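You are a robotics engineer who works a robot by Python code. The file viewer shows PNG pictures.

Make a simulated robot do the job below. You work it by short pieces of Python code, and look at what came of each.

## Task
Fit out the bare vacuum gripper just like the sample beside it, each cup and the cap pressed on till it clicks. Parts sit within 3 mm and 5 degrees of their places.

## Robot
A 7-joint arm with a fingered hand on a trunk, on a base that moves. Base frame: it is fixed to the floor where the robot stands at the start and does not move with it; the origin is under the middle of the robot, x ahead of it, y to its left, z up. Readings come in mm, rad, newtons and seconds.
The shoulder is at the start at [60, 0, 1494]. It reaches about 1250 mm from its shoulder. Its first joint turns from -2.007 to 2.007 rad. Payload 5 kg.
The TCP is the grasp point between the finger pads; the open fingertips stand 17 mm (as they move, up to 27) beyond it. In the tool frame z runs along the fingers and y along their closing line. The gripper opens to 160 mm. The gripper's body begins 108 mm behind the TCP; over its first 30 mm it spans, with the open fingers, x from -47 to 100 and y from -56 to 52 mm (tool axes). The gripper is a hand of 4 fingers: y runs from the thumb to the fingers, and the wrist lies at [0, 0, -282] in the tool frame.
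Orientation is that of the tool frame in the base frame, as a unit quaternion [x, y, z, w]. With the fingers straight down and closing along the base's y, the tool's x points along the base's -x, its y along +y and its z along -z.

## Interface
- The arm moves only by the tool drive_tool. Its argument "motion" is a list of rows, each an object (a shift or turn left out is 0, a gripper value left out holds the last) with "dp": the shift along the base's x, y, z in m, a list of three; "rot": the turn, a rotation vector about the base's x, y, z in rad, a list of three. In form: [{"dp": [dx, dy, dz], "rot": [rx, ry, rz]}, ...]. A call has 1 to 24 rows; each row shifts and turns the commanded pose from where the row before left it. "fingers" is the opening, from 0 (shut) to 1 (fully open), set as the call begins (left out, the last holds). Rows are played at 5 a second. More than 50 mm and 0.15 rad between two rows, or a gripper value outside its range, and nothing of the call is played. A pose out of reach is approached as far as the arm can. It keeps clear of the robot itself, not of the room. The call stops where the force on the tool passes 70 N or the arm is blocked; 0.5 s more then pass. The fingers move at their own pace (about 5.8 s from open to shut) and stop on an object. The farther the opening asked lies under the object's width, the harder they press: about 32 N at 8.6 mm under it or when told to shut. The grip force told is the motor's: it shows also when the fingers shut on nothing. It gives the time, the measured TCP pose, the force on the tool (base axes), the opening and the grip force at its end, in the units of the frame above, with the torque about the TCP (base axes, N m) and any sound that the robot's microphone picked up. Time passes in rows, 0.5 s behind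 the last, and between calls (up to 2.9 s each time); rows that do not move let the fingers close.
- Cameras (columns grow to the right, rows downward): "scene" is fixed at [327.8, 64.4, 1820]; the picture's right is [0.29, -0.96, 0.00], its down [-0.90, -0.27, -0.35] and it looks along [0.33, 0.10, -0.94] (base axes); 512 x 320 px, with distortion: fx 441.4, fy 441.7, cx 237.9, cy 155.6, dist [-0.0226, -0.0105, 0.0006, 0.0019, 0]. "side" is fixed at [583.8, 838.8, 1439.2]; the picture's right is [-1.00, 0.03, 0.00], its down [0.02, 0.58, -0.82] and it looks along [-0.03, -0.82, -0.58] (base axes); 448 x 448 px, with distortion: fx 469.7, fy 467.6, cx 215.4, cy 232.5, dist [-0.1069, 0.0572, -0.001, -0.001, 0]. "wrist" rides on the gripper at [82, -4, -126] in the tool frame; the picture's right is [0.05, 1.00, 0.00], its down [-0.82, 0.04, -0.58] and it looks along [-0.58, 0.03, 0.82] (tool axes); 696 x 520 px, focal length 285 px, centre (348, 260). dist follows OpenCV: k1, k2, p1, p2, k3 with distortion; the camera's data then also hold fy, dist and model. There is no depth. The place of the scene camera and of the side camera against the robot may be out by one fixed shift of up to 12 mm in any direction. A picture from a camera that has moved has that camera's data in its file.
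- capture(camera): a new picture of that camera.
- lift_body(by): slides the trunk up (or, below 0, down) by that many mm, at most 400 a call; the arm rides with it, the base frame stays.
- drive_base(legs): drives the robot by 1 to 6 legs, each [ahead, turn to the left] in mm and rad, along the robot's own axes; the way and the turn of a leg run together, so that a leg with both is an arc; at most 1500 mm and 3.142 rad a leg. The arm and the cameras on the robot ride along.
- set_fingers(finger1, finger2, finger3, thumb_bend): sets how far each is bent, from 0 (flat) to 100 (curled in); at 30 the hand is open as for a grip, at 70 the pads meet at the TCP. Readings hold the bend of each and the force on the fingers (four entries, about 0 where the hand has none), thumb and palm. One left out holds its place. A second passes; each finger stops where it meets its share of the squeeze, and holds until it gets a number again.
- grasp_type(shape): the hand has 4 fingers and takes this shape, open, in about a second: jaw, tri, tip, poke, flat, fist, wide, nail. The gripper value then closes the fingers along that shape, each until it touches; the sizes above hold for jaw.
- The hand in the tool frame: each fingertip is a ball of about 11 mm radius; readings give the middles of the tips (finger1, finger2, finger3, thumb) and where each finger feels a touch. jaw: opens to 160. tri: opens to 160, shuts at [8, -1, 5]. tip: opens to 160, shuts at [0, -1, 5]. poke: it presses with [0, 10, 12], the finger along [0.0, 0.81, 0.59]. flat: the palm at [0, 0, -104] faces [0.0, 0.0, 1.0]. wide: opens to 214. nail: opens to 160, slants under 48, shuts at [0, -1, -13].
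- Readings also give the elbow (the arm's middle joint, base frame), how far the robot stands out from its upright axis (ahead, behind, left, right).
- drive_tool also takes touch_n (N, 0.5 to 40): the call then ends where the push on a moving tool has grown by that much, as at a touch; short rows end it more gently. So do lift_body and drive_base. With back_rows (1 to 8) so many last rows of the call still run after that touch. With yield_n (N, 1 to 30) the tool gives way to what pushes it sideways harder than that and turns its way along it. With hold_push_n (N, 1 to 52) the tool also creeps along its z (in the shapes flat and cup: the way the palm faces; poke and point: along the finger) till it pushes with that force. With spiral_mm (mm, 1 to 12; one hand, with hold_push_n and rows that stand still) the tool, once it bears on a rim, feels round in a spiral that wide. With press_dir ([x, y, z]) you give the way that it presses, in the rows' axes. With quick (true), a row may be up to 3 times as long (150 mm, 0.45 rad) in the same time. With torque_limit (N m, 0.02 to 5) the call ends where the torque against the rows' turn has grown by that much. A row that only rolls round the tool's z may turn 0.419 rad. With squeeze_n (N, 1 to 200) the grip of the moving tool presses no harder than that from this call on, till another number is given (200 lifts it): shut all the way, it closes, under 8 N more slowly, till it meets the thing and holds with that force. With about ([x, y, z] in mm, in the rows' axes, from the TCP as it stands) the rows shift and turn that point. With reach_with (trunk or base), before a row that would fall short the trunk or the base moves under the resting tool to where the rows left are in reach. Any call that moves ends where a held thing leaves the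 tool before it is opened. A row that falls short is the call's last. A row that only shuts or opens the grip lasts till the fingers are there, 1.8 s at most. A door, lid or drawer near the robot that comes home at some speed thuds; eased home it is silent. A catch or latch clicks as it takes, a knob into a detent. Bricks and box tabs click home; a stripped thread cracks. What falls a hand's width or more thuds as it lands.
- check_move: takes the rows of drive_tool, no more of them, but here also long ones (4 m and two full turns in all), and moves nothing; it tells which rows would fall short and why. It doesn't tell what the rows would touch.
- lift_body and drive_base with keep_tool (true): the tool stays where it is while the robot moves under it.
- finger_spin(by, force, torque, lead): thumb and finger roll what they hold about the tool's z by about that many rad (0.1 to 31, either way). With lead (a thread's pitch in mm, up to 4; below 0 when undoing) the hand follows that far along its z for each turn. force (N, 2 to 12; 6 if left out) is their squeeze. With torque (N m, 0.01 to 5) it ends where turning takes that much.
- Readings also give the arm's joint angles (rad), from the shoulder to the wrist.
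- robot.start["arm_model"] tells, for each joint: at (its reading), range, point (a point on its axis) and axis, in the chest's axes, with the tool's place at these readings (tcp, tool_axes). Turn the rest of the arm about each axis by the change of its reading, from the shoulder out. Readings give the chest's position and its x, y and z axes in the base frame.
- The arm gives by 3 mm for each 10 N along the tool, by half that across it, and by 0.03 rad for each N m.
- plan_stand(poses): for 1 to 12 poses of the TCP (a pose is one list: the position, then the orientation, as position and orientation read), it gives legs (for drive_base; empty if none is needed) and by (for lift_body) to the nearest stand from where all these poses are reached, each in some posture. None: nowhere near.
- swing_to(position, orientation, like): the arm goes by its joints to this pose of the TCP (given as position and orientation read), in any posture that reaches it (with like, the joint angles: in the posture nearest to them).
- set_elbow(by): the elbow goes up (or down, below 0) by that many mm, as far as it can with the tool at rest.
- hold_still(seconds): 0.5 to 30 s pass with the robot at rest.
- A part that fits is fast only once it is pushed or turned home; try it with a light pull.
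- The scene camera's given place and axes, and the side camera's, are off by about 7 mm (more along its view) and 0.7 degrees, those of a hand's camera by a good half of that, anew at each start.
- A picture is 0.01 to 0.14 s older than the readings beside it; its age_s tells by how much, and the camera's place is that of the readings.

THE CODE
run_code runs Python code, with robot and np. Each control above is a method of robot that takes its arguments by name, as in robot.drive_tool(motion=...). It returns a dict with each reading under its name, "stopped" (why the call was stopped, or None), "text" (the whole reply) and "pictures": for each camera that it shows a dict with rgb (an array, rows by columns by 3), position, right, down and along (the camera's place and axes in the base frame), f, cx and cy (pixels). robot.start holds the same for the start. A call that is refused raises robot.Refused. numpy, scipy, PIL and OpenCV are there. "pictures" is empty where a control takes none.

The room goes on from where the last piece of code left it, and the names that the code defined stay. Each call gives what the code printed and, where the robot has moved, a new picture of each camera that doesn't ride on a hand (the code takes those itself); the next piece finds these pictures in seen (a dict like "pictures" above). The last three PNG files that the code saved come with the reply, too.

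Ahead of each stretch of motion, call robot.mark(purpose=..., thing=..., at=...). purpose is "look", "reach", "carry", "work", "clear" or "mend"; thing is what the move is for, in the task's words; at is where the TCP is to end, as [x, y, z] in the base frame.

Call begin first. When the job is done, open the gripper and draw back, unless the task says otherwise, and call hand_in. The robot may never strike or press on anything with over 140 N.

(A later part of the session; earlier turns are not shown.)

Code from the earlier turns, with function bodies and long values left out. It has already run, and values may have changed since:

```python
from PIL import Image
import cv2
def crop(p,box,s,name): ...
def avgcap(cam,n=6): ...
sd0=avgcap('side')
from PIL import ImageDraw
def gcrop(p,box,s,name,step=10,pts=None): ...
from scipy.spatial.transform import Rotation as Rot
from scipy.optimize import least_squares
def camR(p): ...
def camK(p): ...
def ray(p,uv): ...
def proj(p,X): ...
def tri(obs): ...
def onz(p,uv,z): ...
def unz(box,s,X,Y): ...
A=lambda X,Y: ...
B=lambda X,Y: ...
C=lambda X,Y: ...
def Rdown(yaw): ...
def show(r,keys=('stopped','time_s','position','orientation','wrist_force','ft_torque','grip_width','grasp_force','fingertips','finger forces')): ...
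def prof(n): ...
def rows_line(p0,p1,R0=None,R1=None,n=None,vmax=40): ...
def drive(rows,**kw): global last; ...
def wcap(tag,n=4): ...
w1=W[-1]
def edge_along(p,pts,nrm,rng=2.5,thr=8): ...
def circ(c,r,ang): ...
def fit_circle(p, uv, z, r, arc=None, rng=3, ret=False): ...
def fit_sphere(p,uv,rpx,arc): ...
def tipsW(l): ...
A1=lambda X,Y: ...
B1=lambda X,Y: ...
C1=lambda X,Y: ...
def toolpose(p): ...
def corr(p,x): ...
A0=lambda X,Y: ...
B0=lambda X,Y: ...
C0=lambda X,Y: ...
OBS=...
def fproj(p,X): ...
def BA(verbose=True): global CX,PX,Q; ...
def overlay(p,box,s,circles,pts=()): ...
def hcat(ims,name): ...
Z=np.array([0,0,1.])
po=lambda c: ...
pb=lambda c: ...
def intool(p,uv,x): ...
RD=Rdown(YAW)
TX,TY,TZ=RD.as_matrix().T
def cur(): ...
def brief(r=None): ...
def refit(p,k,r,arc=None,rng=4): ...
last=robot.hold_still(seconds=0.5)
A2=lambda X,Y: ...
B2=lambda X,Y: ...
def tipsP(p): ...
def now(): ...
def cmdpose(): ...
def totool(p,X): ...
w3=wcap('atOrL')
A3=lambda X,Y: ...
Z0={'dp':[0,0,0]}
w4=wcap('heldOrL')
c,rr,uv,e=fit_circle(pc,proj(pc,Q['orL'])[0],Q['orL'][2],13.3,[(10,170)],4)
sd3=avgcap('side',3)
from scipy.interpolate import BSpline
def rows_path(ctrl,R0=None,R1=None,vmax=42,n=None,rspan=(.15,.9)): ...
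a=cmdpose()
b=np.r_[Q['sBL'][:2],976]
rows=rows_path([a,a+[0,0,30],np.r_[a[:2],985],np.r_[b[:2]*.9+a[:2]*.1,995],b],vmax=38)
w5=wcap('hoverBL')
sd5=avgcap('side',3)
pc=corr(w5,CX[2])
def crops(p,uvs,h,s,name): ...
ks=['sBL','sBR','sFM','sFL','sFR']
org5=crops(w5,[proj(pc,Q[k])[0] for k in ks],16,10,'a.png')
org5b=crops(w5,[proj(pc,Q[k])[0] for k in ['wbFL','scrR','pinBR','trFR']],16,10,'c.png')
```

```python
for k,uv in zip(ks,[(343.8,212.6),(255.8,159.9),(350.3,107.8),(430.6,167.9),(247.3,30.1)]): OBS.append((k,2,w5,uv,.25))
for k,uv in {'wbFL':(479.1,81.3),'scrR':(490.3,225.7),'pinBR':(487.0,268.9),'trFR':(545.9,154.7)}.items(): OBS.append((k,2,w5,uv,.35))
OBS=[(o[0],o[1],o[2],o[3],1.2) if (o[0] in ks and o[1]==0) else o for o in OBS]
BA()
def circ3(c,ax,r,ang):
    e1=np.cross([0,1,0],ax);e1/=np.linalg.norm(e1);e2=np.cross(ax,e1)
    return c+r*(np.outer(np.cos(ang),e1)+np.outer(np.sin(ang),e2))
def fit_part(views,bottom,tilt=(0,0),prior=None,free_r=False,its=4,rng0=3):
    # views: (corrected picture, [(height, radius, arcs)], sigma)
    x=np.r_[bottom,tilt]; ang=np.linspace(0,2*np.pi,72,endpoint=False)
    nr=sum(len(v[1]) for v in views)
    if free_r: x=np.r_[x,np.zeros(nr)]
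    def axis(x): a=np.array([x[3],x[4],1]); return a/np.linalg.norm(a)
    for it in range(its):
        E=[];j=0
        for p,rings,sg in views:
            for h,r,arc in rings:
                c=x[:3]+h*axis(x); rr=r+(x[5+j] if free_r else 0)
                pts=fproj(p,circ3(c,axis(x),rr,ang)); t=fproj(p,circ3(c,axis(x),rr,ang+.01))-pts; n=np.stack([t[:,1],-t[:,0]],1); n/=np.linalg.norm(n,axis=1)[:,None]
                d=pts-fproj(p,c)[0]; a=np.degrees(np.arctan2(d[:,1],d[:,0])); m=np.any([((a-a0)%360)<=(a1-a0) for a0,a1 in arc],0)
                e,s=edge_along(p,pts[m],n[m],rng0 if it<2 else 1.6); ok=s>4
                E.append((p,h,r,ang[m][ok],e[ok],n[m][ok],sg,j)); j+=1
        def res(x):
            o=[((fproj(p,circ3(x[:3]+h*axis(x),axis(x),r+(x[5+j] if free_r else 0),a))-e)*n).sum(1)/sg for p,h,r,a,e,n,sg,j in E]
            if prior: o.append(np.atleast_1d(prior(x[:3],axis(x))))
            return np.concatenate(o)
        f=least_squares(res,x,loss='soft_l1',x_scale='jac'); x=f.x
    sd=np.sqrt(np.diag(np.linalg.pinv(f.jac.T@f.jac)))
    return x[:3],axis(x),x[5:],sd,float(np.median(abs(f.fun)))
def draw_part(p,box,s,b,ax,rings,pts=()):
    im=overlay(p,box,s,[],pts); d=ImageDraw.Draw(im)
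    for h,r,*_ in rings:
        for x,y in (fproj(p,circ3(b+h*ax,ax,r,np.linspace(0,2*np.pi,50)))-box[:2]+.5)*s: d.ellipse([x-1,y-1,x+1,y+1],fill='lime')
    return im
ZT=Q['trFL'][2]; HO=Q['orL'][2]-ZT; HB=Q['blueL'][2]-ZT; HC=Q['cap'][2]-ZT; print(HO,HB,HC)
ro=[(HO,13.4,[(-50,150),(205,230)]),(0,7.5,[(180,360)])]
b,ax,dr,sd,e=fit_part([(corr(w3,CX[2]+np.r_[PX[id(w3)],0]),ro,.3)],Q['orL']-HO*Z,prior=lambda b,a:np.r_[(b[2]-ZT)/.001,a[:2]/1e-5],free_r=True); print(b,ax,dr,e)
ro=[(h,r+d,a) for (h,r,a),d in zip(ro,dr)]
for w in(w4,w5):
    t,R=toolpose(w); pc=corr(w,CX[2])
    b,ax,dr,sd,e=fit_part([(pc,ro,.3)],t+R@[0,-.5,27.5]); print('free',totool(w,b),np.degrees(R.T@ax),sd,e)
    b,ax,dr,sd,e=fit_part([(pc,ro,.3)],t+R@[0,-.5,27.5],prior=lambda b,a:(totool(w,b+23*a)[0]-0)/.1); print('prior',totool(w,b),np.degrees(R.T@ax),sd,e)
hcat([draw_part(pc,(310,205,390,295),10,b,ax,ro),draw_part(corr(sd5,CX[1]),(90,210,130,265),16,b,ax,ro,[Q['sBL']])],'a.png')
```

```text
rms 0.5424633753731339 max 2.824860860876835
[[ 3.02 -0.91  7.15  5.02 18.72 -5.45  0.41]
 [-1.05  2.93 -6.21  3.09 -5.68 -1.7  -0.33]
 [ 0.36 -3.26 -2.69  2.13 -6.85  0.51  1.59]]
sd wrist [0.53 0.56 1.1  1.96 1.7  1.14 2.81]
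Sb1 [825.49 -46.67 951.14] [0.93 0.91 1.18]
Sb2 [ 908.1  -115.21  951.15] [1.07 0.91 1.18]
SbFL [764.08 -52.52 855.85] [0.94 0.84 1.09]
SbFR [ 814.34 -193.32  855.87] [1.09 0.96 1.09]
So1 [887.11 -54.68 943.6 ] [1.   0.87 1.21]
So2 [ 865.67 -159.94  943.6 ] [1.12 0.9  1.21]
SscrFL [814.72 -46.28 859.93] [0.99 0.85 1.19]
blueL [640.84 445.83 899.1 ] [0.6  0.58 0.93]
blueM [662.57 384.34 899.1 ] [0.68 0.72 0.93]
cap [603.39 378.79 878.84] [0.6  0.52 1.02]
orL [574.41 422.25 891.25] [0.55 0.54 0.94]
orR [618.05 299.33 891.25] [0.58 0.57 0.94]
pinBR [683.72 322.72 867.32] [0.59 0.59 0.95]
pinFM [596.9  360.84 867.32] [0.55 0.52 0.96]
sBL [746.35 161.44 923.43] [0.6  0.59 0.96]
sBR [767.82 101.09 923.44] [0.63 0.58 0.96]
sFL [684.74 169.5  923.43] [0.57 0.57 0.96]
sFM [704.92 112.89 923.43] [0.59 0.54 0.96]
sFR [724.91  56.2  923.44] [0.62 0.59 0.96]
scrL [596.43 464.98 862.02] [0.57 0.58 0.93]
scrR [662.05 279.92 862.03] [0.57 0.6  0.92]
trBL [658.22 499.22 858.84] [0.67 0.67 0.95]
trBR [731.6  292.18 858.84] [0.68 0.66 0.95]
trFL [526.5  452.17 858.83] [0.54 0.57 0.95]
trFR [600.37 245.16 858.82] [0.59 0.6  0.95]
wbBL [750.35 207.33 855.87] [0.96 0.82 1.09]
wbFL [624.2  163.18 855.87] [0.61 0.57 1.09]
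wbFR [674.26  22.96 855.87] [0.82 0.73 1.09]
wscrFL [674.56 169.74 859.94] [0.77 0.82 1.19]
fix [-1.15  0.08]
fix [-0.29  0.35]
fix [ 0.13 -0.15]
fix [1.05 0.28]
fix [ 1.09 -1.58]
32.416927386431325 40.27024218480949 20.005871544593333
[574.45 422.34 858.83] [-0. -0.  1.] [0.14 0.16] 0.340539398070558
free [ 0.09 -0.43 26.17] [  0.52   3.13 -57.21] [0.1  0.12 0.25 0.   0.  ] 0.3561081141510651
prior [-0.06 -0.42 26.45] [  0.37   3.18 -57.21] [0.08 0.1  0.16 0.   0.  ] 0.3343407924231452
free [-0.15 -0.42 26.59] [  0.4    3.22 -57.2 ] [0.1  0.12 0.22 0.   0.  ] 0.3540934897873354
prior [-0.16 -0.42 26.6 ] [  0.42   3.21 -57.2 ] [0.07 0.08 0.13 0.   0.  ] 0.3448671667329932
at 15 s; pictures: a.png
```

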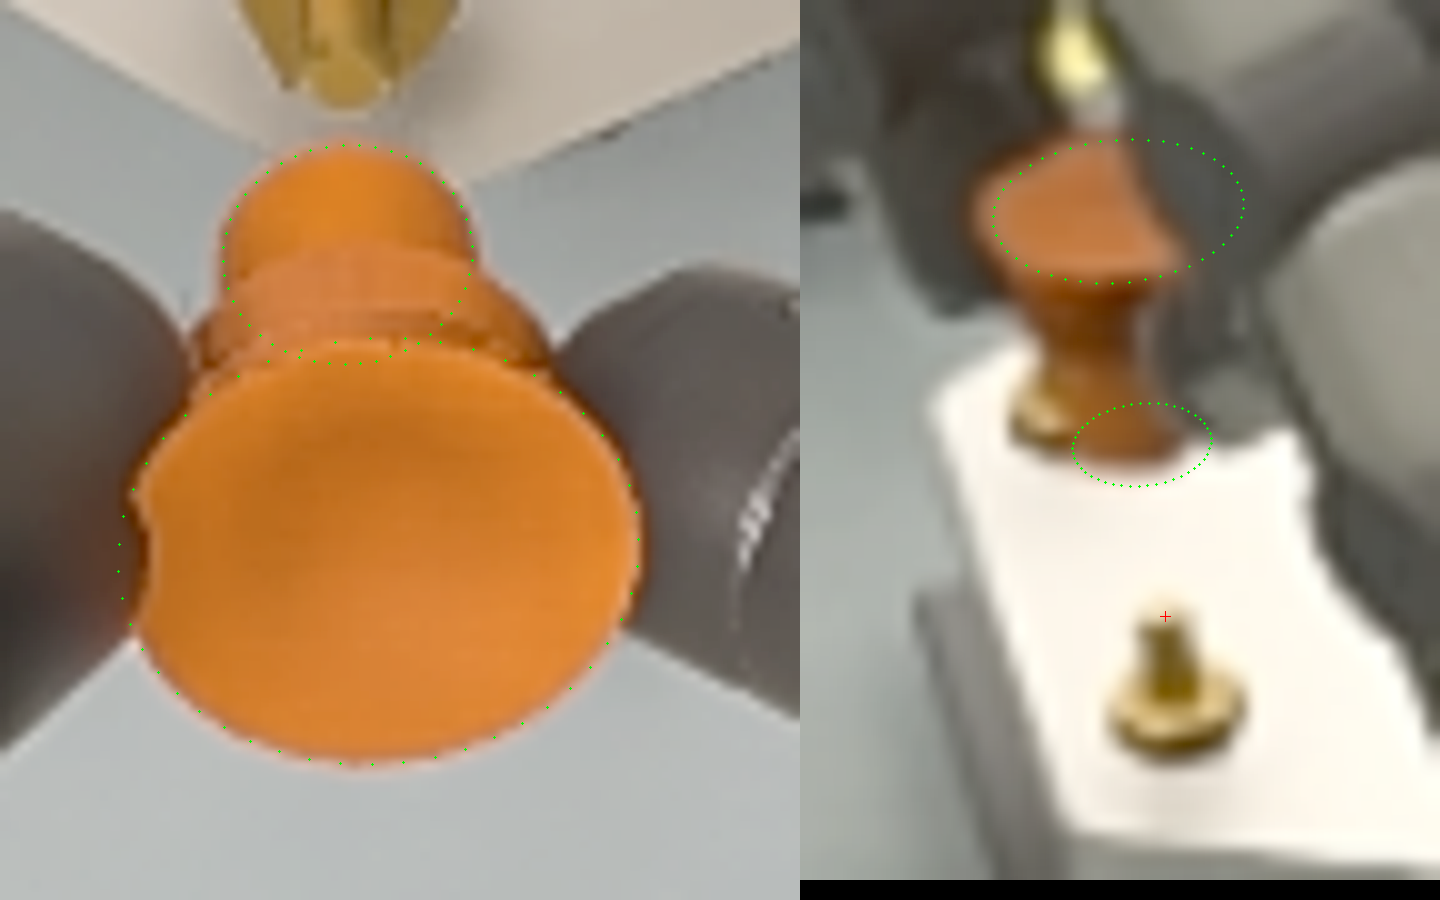

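```python
print(PX[id(w5)],PX[id(w3)],PX[id(w1)])
w6=wcap('hoverBL2'); sd6=avgcap('side',6); print(toolpose(w6)[0],toolpose(w5)[0],abs(w6['rgb'].astype(int)-w5['rgb']).mean(),abs(sd6['rgb'].astype(int)-sd5['rgb']).mean())
print({a:np.array(b_).tolist() for a,b_ in sd6.items() if a!='rgb'});print({a:np.array(b_).tolist() for a,b_ in sd0.items() if a!='rgb'})
def draw_sph(im,p,box,s,X,r):
    d=ImageDraw.Draw(im); v=X-p['position']; v/=np.linalg.norm(v)
    for x,y in (fproj(p,circ3(X,v,r,np.linspace(0,2*np.pi,50)))-box[:2]+.5)*s: d.ellipse([x-1,y-1,x+1,y+1],fill='cyan')
box=(85,205,175,265); sdc=corr(sd6,CX[1]); im=draw_part(sdc,box,16,b,ax,ro,[Q[k] for k in ks])
for X,r in zip(tipsP(w6),[10.4,10.4,10.4,12]): draw_sph(im,sdc,box,16,X,r)
im.save('a.png')
t,R=toolpose(w4); box=(180,345,290,445); sdc=corr(sd3,CX[1]); im=draw_part(sdc,box,12,t+R@[-.1,-.4,26.5],ax,ro)
for X,r in zip(tipsP(w4),[10.4,10.4,10.4,12]): draw_sph(im,sdc,box,12,X,r)
im.save('b.png')
```

```text
[ 0.    0.01  0.04  0.02  0.08 -0.08] [-0.22 -0.09 -0.04 -0.11  0.28 -0.05] [ 0.49 -0.03  0.28  0.13 -1.98 -0.09]
[745.35 161.63 974.41] [745.35 161.63 974.41] 3.259600648393752 0.44314014668367346
{'position': [583.8, 838.8, 1439.2], 'right': [-0.9995, 0.0318, 0.0], 'down': [0.0184, 0.5766, -0.8168], 'along': [-0.026, -0.8164, -0.5769], 'f': 469.7, 'cx': 215.4, 'cy': 232.5, 'fy': 467.6, 'dist': [-0.1069, 0.0572, -0.001, -0.001, 0.0], 'model': 'radial', 'age_s': 0.132}
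{'position': [583.8, 838.8, 1439.2], 'right': [-0.9995, 0.0318, 0.0], 'down': [0.0184, 0.5766, -0.8168], 'along': [-0.026, -0.8164, -0.5769], 'f': 469.7, 'cx': 215.4, 'cy': 232.5, 'fy': 467.6, 'dist': [-0.1069, 0.0572, -0.001, -0.001, 0.0], 'model': 'radial', 'age_s': 0.11}
at 15 s; pictures: a.png, b.png
```

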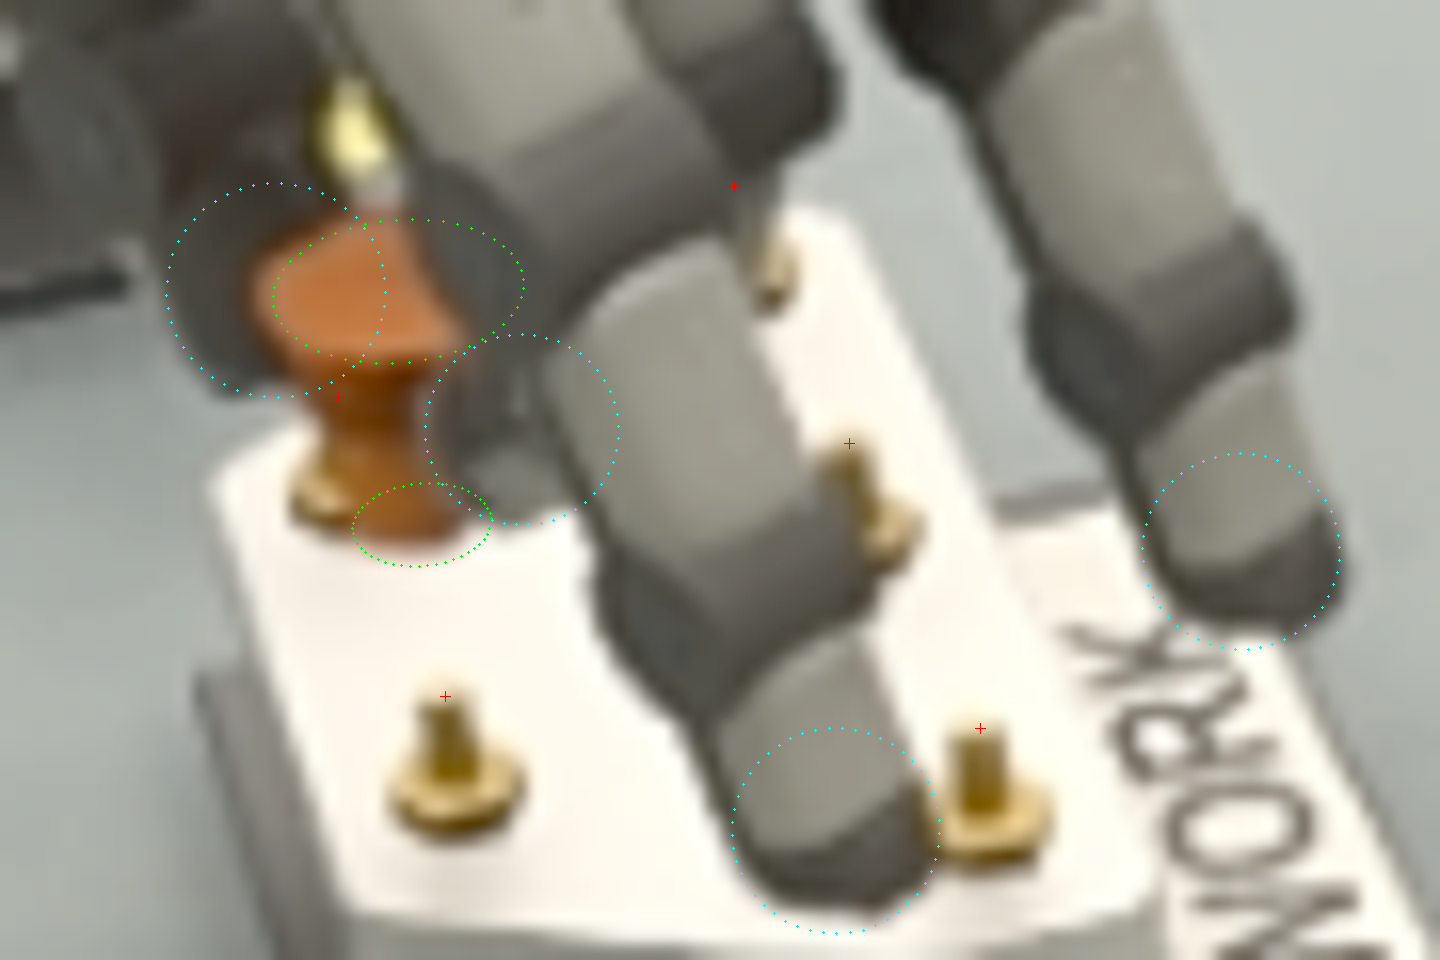

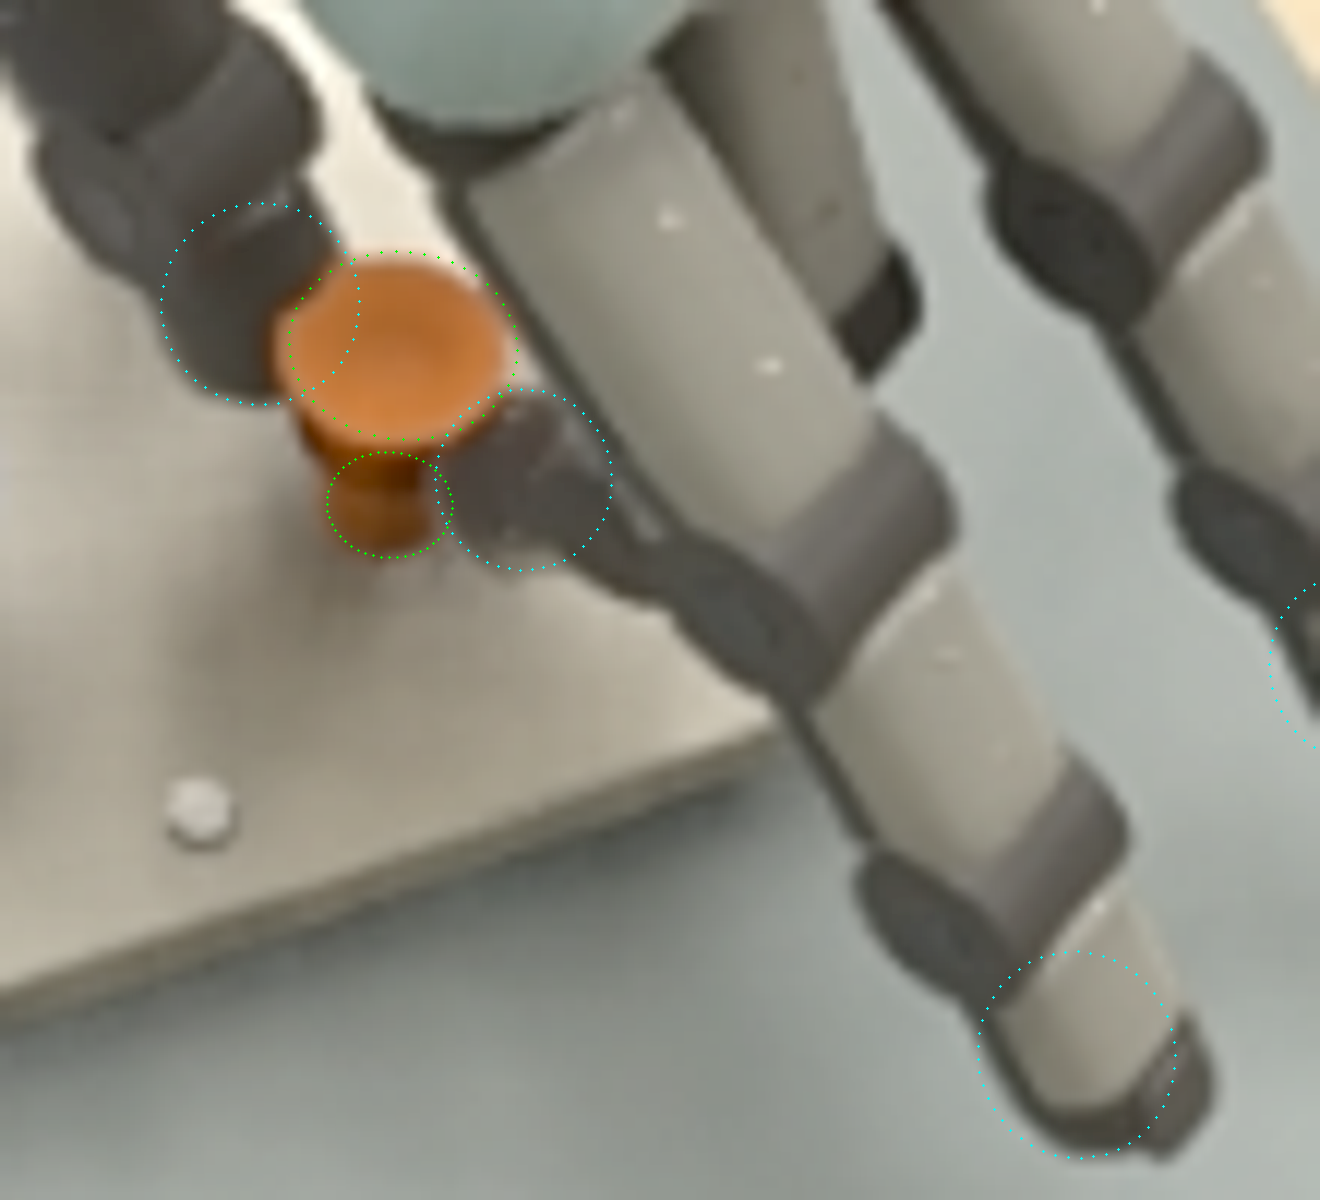

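```python
def track(pa,pb,uvs,init=None):
    ga=cv2.cvtColor(pa['rgb'],cv2.COLOR_RGB2GRAY).astype(np.float32); gb=cv2.cvtColor(pb['rgb'],cv2.COLOR_RGB2GRAY).astype(np.float32); out=[]
    for uv in uvs:
        tpl=cv2.getRectSubPix(ga,(25,25),tuple(map(float,uv))); M=np.array([[1,0,uv[0]-12],[0,1,uv[1]-12]],np.float32)
        cc,M=cv2.findTransformECC(tpl,gb,M,cv2.MOTION_TRANSLATION,(3,50,1e-5),None,1); out.append(M[:,2]+12)
    return np.array(out)
o5=[o for o in OBS if o[2] is w5]; uv5=np.array([o[3] for o in o5]); print(track(w5,w6,uv5)-uv5, w5['rgb'].mean(),w6['rgb'].mean())
print(track(sd0,sd6,[(112,252),(115,286),(157,318),(196,412),(163,385)])-[(112,252),(115,286),(157,318),(196,412),(163,385)])
for o in OBS:
    if o[1]==1: print(o[0],fproj(corr(o[2],CX[1]),Q[o[0]])[0]-o[3],end='; ')
```

```text
[[-0.01 -0.  ]
 [-0.01 -0.01]
 [-0.02 -0.02]
 [ 0.02 -0.  ]
 [-0.    0.01]
 [ 0.    0.  ]
 [-0.01 -0.  ]
 [ 0.01 -0.01]
 [ 0.03  0.02]] 135.40302000442085 132.14978356174475
[[-0.41  0.18]
 [ 0.12  0.02]
 [-0.06 -0.05]
 [-0.01 -0.05]
 [-0.06 -0.02]]
blueL [-0.08 -0.01]; blueM [-0.01 -0.03]; orL [-0.01 -0.06]; orR [-0.04  0.24]; cap [0.02 0.11]; trBL [-0.04 -0.02]; trBR [-0.15 -0.17]; trFR [-0.41 -0.25]; trFL [ 0.04 -0.03]; scrL [ 0.06 -0.01]; scrR [ 0.1  -0.04]; pinBR [0.25 0.69]; sFL [ 0.13 -0.08]; sFM [-0.   -0.02]; sFR [0.16 0.25]; sBL [-0.03 -0.1 ]; sBR [-0.12  0.09]; wscrFL [0.02 0.06]; wbFL [ 0.12 -0.12]; wbFR [-0.16  0.11]; wbBL [-0.21  0.05]; Sb1 [ 0.05 -0.07]; Sb2 [-0.01  0.01]; So1 [0.04 0.05]; So2 [-0.21 -0.04]; SscrFL [0.13 0.06]; SbFL [ 0.14 -0.27]; SbFR [0.06 0.02];
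at 15 s; pictures: none, as the robot has not moved
```

```python
for w,s_,rs in[(w4,sd3,[(HO,13.3,[(-110,10),(70,190)]),(0,7.3,[(50,180)])]),(w6,sd6,[(HO,13.3,[(80,250)]),(0,7.3,[(60,150)])])]:
    t,R=toolpose(w); pc=corr(w,CX[2]); sdc=corr(s_,CX[1])
    for fr in(False,True):
        b,ax,dr,sd,e=fit_part([(pc,ro,.5),(sdc,rs,.15)],t+R@[0,-.5,27.5],free_r=fr,rng0=2.5); print(totool(w,b),totool(w,b+23*ax),np.degrees(R.T@ax),dr,sd,e)
    print(fit_circle(sdc,proj(sdc,b+HO*ax)[0],(b+HO*ax)[2],13.3,rs[0][2],2),b+HO*ax)
```

```text
[-0.36 -0.66 27.14] [-0.57  0.76  4.18] [ -0.52   3.53 -57.18] [] [0.08 0.07 0.06 0.   0.  ] 0.7682484098738087
[-1.58 -0.43 27.36] [-0.68  0.82  4.41] [  2.25   3.12 -57.17] [ 0.06  0.7   1.08 -1.01] [0.15 0.18 0.1  0.01 0.01 0.07 0.13 0.09 0.21] 0.6127338818364173
(array([572.3 , 423.74, 892.83]), np.float64(14.016665275518806), array([212.49, 373.68]), 0.21401820041401276) [571.76 423.92 892.83]
[ 0.43 -0.56 26.01] [0.11 0.65 3.05] [ -0.8    3.   -57.21] [] [0.09 0.09 0.07 0.01 0.  ] 0.8568209704928602
[-0.89 -0.3  26.58] [-0.03  0.75  3.62] [  2.15   2.62 -57.2 ] [ 0.01  0.47  1.51 -2.13] [0.14 0.18 0.11 0.01 0.01 0.08 0.12 0.12 0.28] 0.3986006475359413
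(array([745.68, 161.49, 980.19]), np.float64(13.891851714772061), array([108.67, 222.37]), 0.2395707836506542) [744.22 162.11 980.19]
at 15 s; pictures: none, as the robot has not moved
```

```python
def align_rot(R,ax_t):
    a=R.apply(ax_t); a/=np.linalg.norm(a); v=np.cross(a,Z); return Rot.from_rotvec(v/np.linalg.norm(v)*np.arcsin(np.linalg.norm(v)))*R
bt=np.array([-0.3,-0.5,26.8]); axt=np.array([0.005,0.055,-1])
t,R=now(); R1=align_rot(R,axt); g=Q['sBL']+4*Z-R1.apply(bt); print(g,R1.as_quat())
c0=cmdpose(); base=(t+c0)/2
drive(rows_line(base,g,R,R1,n=5),touch_n=4); brief()
def check_held(tag,rings,stub,bt0,hgrip,box=(295,195,405,300)):
    w=wcap(tag,3); t,R=toolpose(w); pc=corr(w,CX[2])
    b,ax,dr,sd,e=fit_part([(pc,rings,.3)],t+R@bt0,tilt=(R@axt)[:2],prior=lambda b,a:(totool(w,b+hgrip*a)[0]+.2)/.3)
    print('tcp',t,'bottom in tool',totool(w,b),'axis in tool',np.degrees(R.T@ax)[:2],'| off stub',b-Q[stub],'lean',np.degrees(ax[:2]),'fit',round(e,2))
    s_=avgcap('side',3); sdc=corr(s_,CX[1]); u,v=proj(sdc,Q[stub])[0].astype(int)
    hcat([draw_part(pc,box,7,b,ax,rings,[Q[k] for k in ks]),draw_part(sdc,(u-25,v-38,u+25,v+22),12,b,ax,[],[Q[stub]])],'a.png')
    return w,b,ax
w7,b,ax=check_held('overBL',ro,'sBL',bt,23)
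overlay(corr(w7,CX[2]),(180,0,500,300),4,[],[Q[k] for k in ks]).save('b.png')
```

```text
[746.99 160.69 954.21] [-0.42  0.91  0.02 -0.01]
time_s: 15.9; position: [747.1, 161.6, 954.5]; orientation: [-0.423, 0.906, 0.024, -0.014]; wrist_force: [-0.2, 0.2, 0.6]; ft_torque: [0.01, 0.0, -0.03]; grip_width: 19.7; grasp_force: 22.1; finger forces: [0.0, 19.5, 0.1, 0.0, 19.5, 0.0]; fingertips: [[30.6, 98.2, 3.5], [-0.1, 19.7, 4.9], [-29.6, 98.6, 4.1], [-0.2, -20.3, 3.1]]; touch: [-, [1.1, 12.5, 5.0], -, [0.5, -10.0, 4.2]]; chest position: [0.2, 0.0, 1494.1]
tcp [746.7  161.78 954.1 ] bottom in tool [ 0.19 -0.52 26.24] axis in tool [0.28 3.29] | off stub [-0.6   0.7   4.45] lean [-0.04  0.05] fit 0.39
at 16 s; pictures: scene, side, a.png, b.png
```

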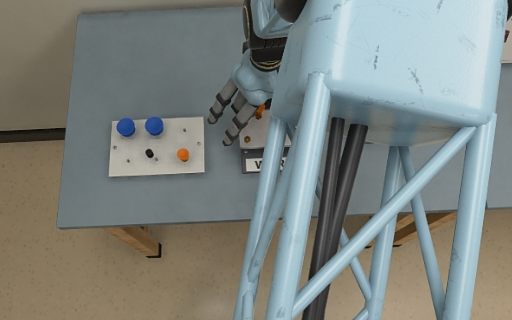

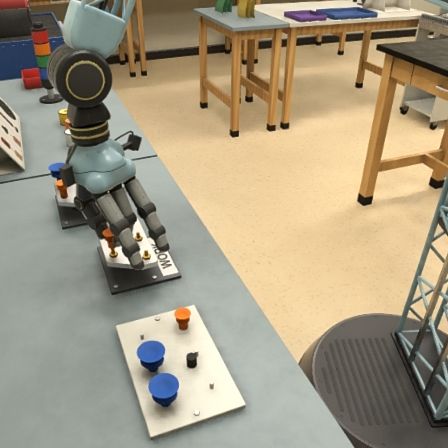

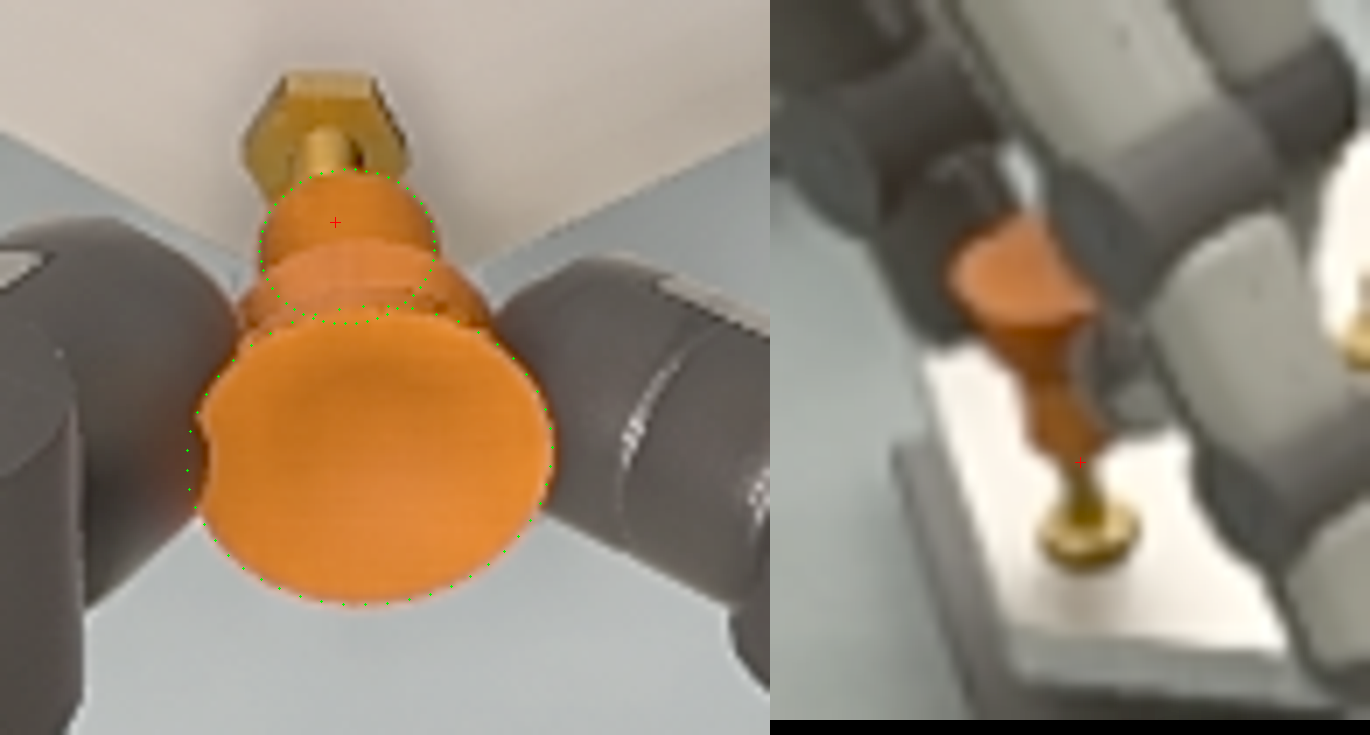

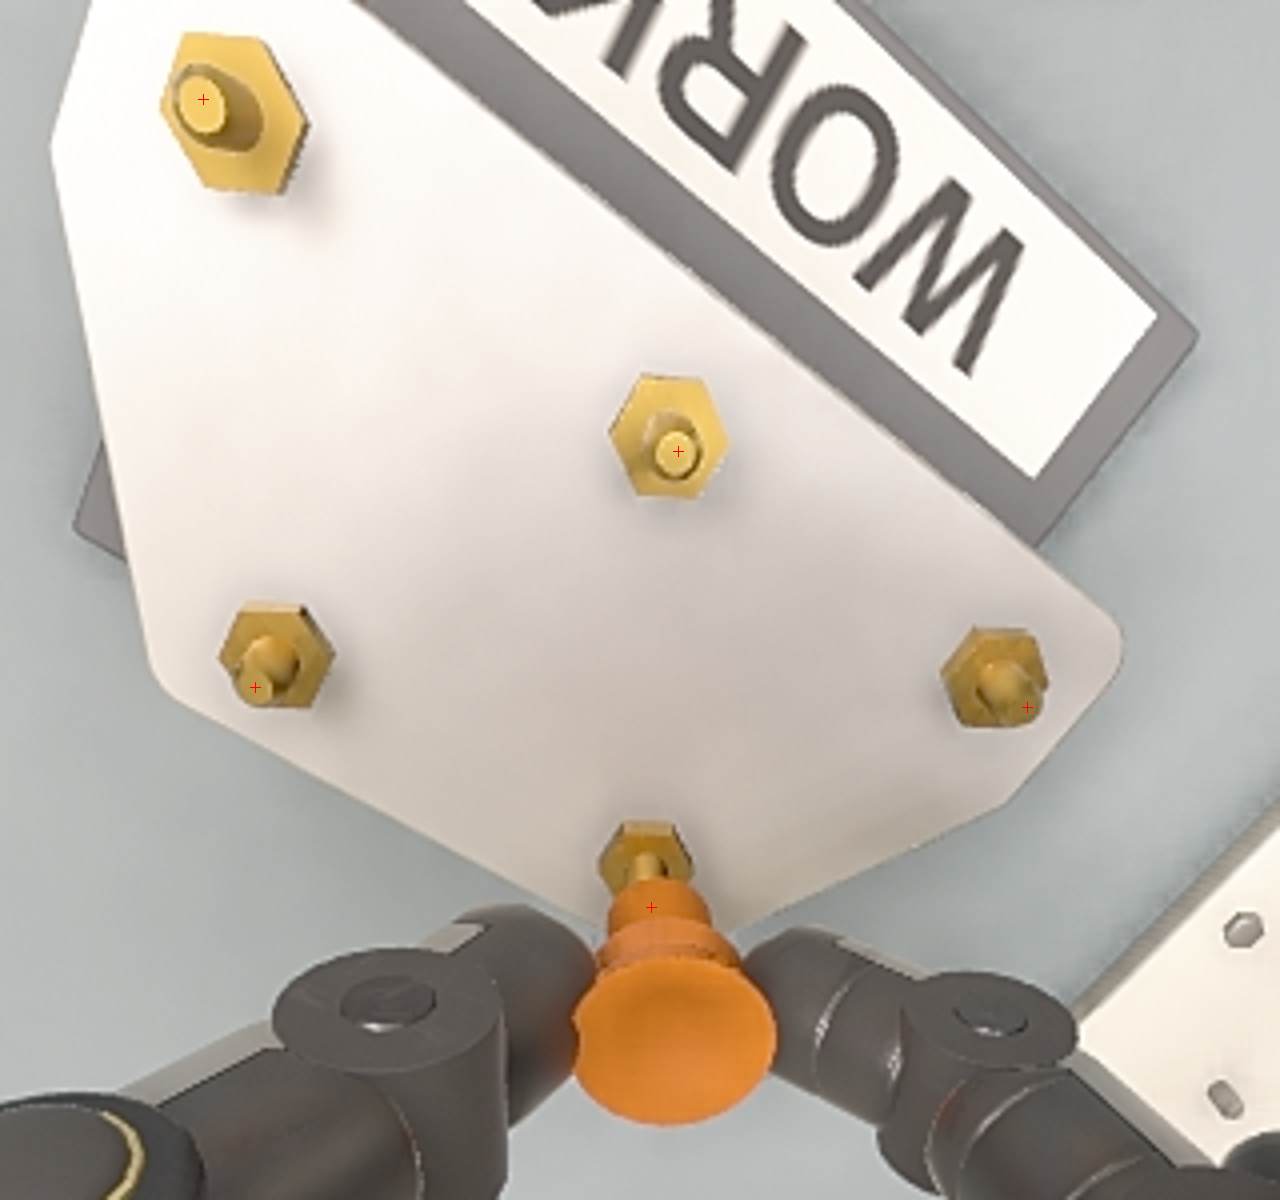

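```python
robot.mark(purpose='work',thing='orange cup',at=[747,161,938])
drive([{'dp':[0.0004,-0.0007,-0.002]}]+[{'dp':[0,0,-0.002]}]*8,touch_n=6); brief()
w8,b,ax=check_held('onBL',ro,'sBL',bt,23)
```

```text
time_s: 18.1; position: [747.2, 161.1, 938.2]; orientation: [-0.423, 0.906, 0.024, -0.014]; wrist_force: [0.0, 0.2, 4.8]; ft_torque: [0.04, 0.02, 0.02]; grip_width: 19.7; grasp_force: 22.2; finger forces: [0.0, 20.1, 0.0, 0.0, 19.7, 0.1]; fingertips: [[30.6, 98.2, 3.5], [-0.1, 19.7, 4.9], [-29.6, 98.6, 4.1], [-0.2, -20.3, 3.1]]; touch: [-, [0.1, 11.4, 4.8], -, [-0.5, -10.6, 4.3]]; chest position: [-0.3, 0.1, 1494.2]; heard: snap
tcp [747.64 161.15 938.29] bottom in tool [ 2.87 -0.76 24.07] axis in tool [-2.27  3.57] | off stub [-1.06 -2.19 -9.2 ] lean [1.32 2.15] fit 0.67
at 18 s; pictures: scene, side, a.png
```

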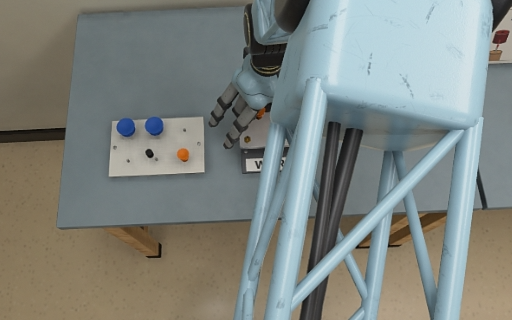

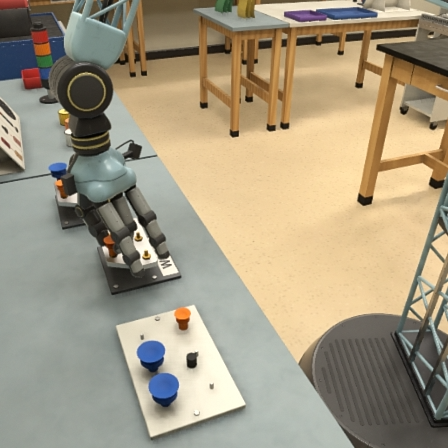

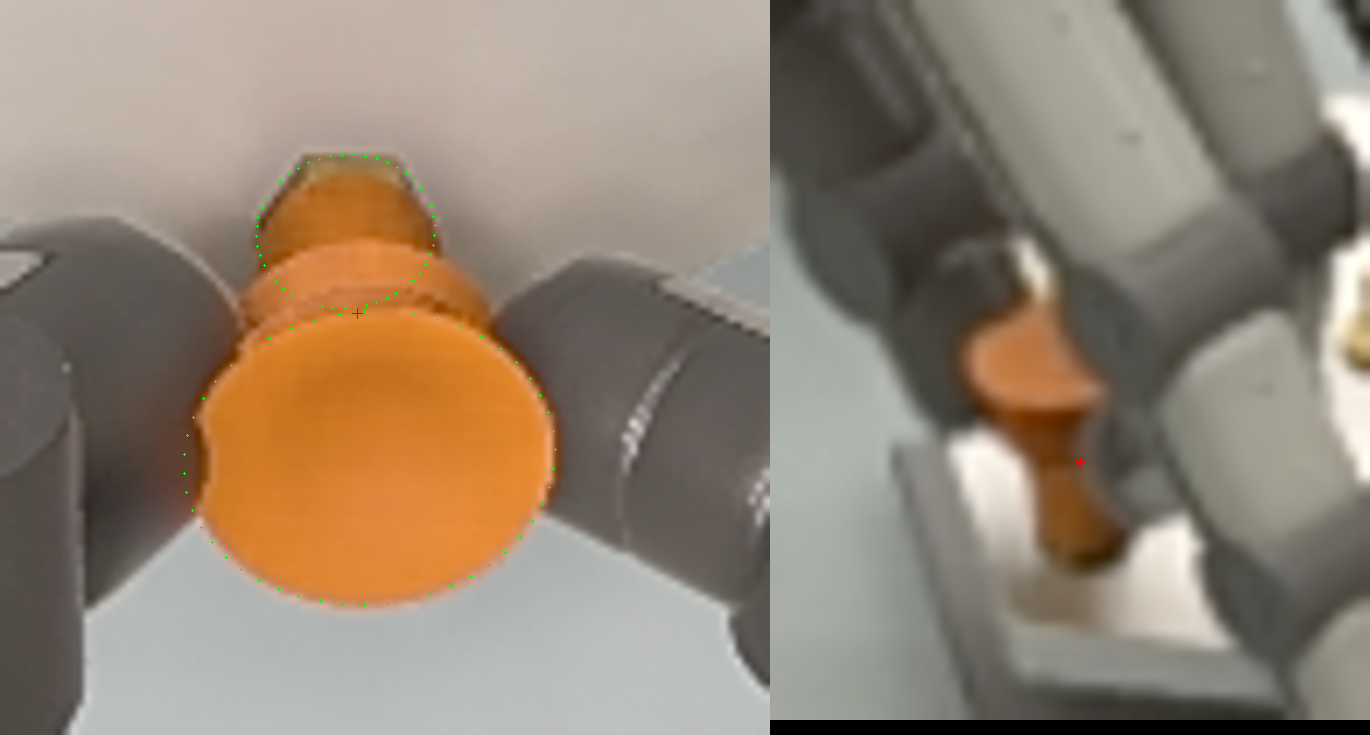

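```python
print(last['stopped'],cmdpose())
drive([{'dp':[0,0,-0.0015]}]*2); brief(); print(now()[0],cmdpose())
f=last['wrist_force'][2]
up=(f+4)*0.3
drive([{'dp':[0,0,up/3000]}]*3); brief(); print(now()[0],cmdpose())
```

```text
None [747.58 160.06 936.93]
time_s: 18.8; position: [747.4, 161.0, 937.8]; orientation: [-0.423, 0.906, 0.025, -0.013]; wrist_force: [-0.9, -1.4, 8.8]; ft_torque: [0.0, 0.01, 0.02]; grip_width: 20.2; grasp_force: 22.0; finger forces: [0.0, 22.0, 0.0, 0.0, 21.1, 0.0]; fingertips: [[30.6, 98.2, 3.5], [-0.5, 20.3, 4.5], [-29.6, 98.6, 4.1], [-0.2, -20.3, 3.1]]; touch: [-, [-0.4, 11.2, 4.5], -, [0.3, -10.7, 3.6]]; chest position: [-1.3, -0.4, 1493.4]
[747.8  161.09 937.84] [747.38 159.89 933.78]
time_s: 19.4; position: [747.2, 161.0, 938.3]; orientation: [-0.423, 0.906, 0.025, -0.013]; wrist_force: [0.8, 0.3, 2.1]; ft_torque: [0.01, -0.01, 0.01]; grip_width: 20.2; grasp_force: 22.2; finger forces: [0.0, 20.4, 0.1, 0.0, 21.4, 0.0]; fingertips: [[30.6, 98.2, 3.5], [0.0, 18.7, 5.3], [-29.6, 98.6, 4.1], [-0.2, -20.3, 3.1]]; touch: [-, [0.1, 12.1, 5.4], -, [0.5, -9.1, 3.8]]; chest position: [1.6, 0.9, 1492.6]
[747.57 161.04 938.35] [747.41 160.23 937.5 ]
at 19 s; pictures: scene, side
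```

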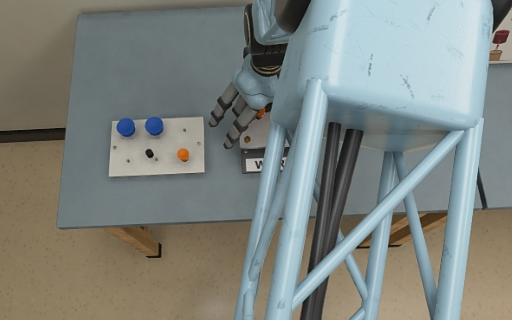

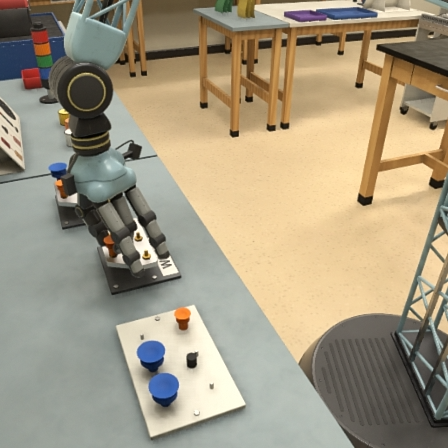

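```python
drive([{'dp':[0,0,0.0012]}]*3,touch_n=6); brief(); print(now()[0],cmdpose())
```

```text
time_s: 20.2; position: [747.2, 160.9, 938.7]; orientation: [-0.423, 0.906, 0.026, -0.014]; wrist_force: [0.7, 2.4, -4.1]; ft_torque: [0.05, -0.01, 0.0]; grip_width: 19.9; grasp_force: 22.2; finger forces: [0.1, 20.0, 0.0, 0.1, 18.6, 0.0]; fingertips: [[30.6, 98.2, 3.5], [0.0, 18.7, 5.3], [-29.6, 98.6, 4.1], [-0.2, -20.3, 3.1]]; touch: [-, [-0.1, 12.2, 5.6], -, [-0.1, -10.0, 3.7]]; chest position: [2.0, 1.2, 1492.6]
[747.51 161.4  937.57] [747.41 160.23 941.12]
at 20 s; pictures: scene, side
```

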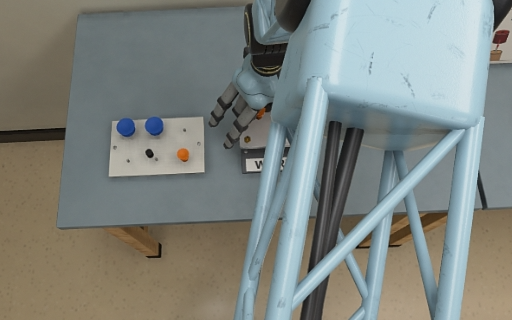

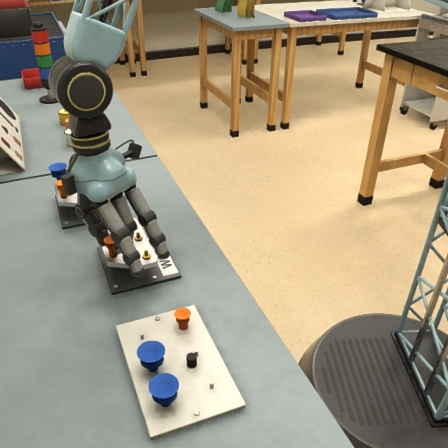

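```python
robot.mark(purpose='clear',thing='orange cup',at=[747,161,975])
drive([Z0],fingers=35/160); brief()
assert last['grip_width']>32
def leave_to(part,ztcp,thing,zg,opening,yoff=0.3,zup=985):
    a=cmdpose(); t,R=now(); g=Q[part]+yoff*TY; g[2]=ztcp
    robot.mark(purpose='reach',thing=thing,at=[round(g[0]),round(g[1]),zg])
    rows=rows_path([a,a+[0,0,20],np.r_[a[:2],zup],np.r_[g[:2],zup-15],g+[0,0,20],g],R,RD,vmax=38)
    drive(rows,fingers=opening/160); brief()
leave_to('cap',908,'cap',879,35)
w9=wcap('overCap'); print(toolpose(w9)[0],cmdpose())
pc=corr(w9,CX[2]); rc=[(HC,7.7,[(0,180)]),(0,7.7,[(180,360)])]
b,ax,dr,sd,e=fit_part([(pc,rc,.3)],Q['cap']-HC*Z,prior=lambda b,a:np.r_[(b[2]-ZT)/.001,a[:2]/1e-5],free_r=True); print(b,dr,e,totool(w9,b))
draw_part(pc,(200,130,480,350),5,b,ax,rc,[Q['pinFM']]).save('a.png')
```

```text
time_s: 22.3; position: [747.4, 160.9, 938.5]; orientation: [-0.423, 0.906, 0.025, -0.013]; wrist_force: [-0.2, 0.0, -0.9]; mean force: [-0.4, 0.35, 0.24]; ft_torque: [0.03, 0.01, -0.01]; grip_width: 35.9; grasp_force: 0.1; finger forces: [0.0, 0.0, 0.0, 0.0, 0.0, 0.1]; fingertips: [[29.4, 122.8, -14.3], [0.6, 28.6, 6.6], [-30.6, 123.1, -12.9], [1.0, -30.1, 3.1]]; chest position: [1.8, 1.0, 1492.7]
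time_s: 25.5; position: [604.4, 380.2, 908.0]; orientation: [-0.422, 0.907, 0.0, 0.001]; wrist_force: [-0.2, 0.1, 0.0]; ft_torque: [-0.01, -0.01, 0.03]; grip_width: 35.0; grasp_force: 0.0; finger forces: [0.0, 0.0, 0.0, 0.1, 0.0, 0.0]; fingertips: [[29.8, 124.2, -14.9], [0.0, 28.7, 7.0], [-30.2, 124.6, -14.6], [1.0, -30.1, 3.1]]; chest position: [1.9, 1.1, 1492.4]
[604.64 380.46 905.68] [603.92 378.28 907.95]
[603.56 378.64 858.83] [-0.06 -0.04] 0.32441876440309825 [ 2.24 -0.35 46.84]
at 26 s; pictures: scene, side, a.png
```

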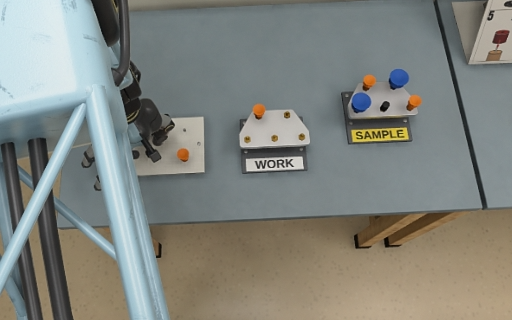

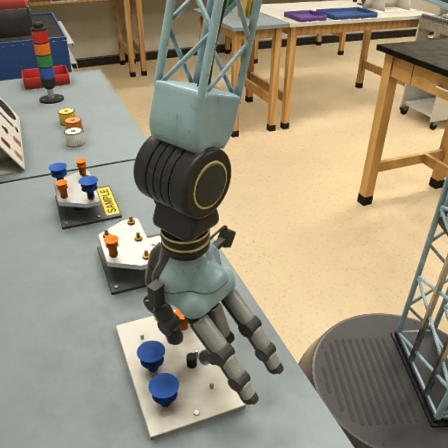

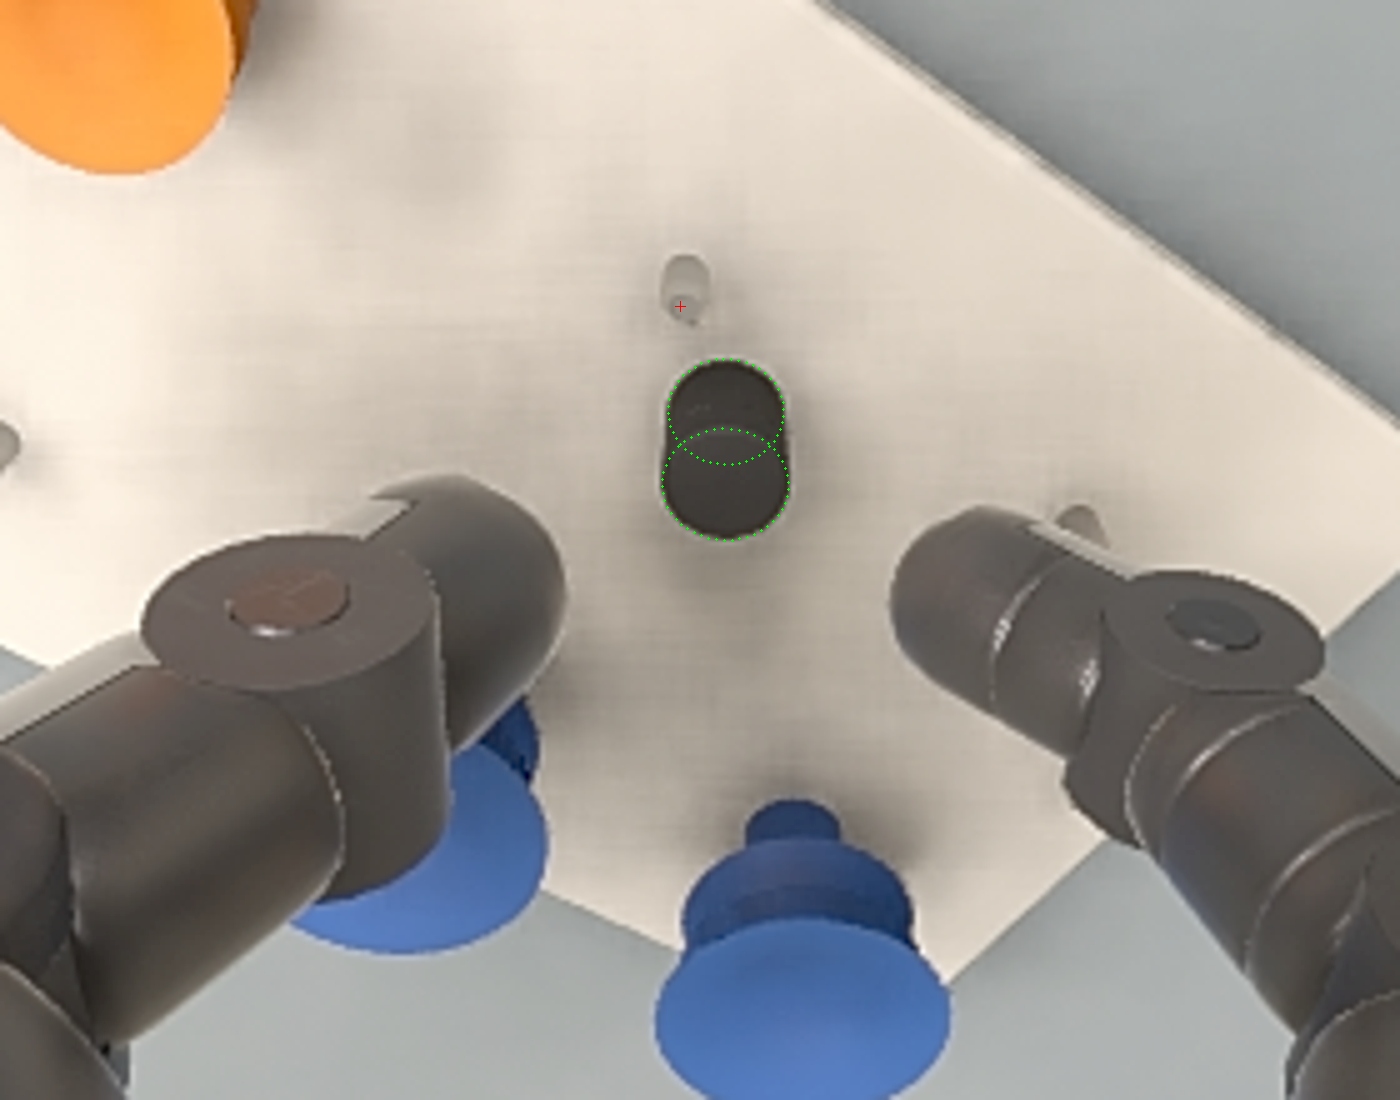

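```python
rc=[(HC,7.65,[(0,180)]),(0,7.65,[(180,360)])]
drive(rows_line([0,0,0],[-0.9,-0.8,-28.0],n=6),touch_n=5,fingers=24/160); brief()
w10=wcap('atCap'); print(toolpose(w10)[0],cmdpose())
pc=corr(w10,CX[2])
b,ax,dr,sd,e=fit_part([(pc,rc,.3)],Q['cap']-HC*Z,prior=lambda b,a:np.r_[(b[2]-ZT)/.001,a[:2]/1e-5],free_r=True); print(b,dr,e,totool(w10,b),totool(w10,b+14*Z))
draw_part(pc,(260,170,440,310),7,b,ax,rc,list(tipsP(w10))).save('a.png')
```

```text
time_s: 27.2; position: [602.3, 378.2, 879.3]; orientation: [-0.422, 0.907, 0.0, 0.001]; wrist_force: [-0.3, 0.5, -0.6]; ft_torque: [0.0, 0.0, 0.0]; grip_width: 22.8; grasp_force: 0.0; finger forces: [0.0, 0.0, 0.1, 0.0, 0.0, 0.0]; fingertips: [[29.9, 122.5, -13.5], [0.3, 21.6, 7.4], [-30.4, 122.7, -12.6], [-0.4, -24.3, 4.1]]; chest position: [1.7, 1.3, 1492.4]
[602.55 377.6  879.8 ] [602.28 377.84 880.15]
[604.68 379.7  858.83] [0.18 0.21] 0.32149886542839345 [-2.93 -0.27 20.97] [-2.96 -0.27  6.97]
at 27 s; pictures: scene, side, a.png
```

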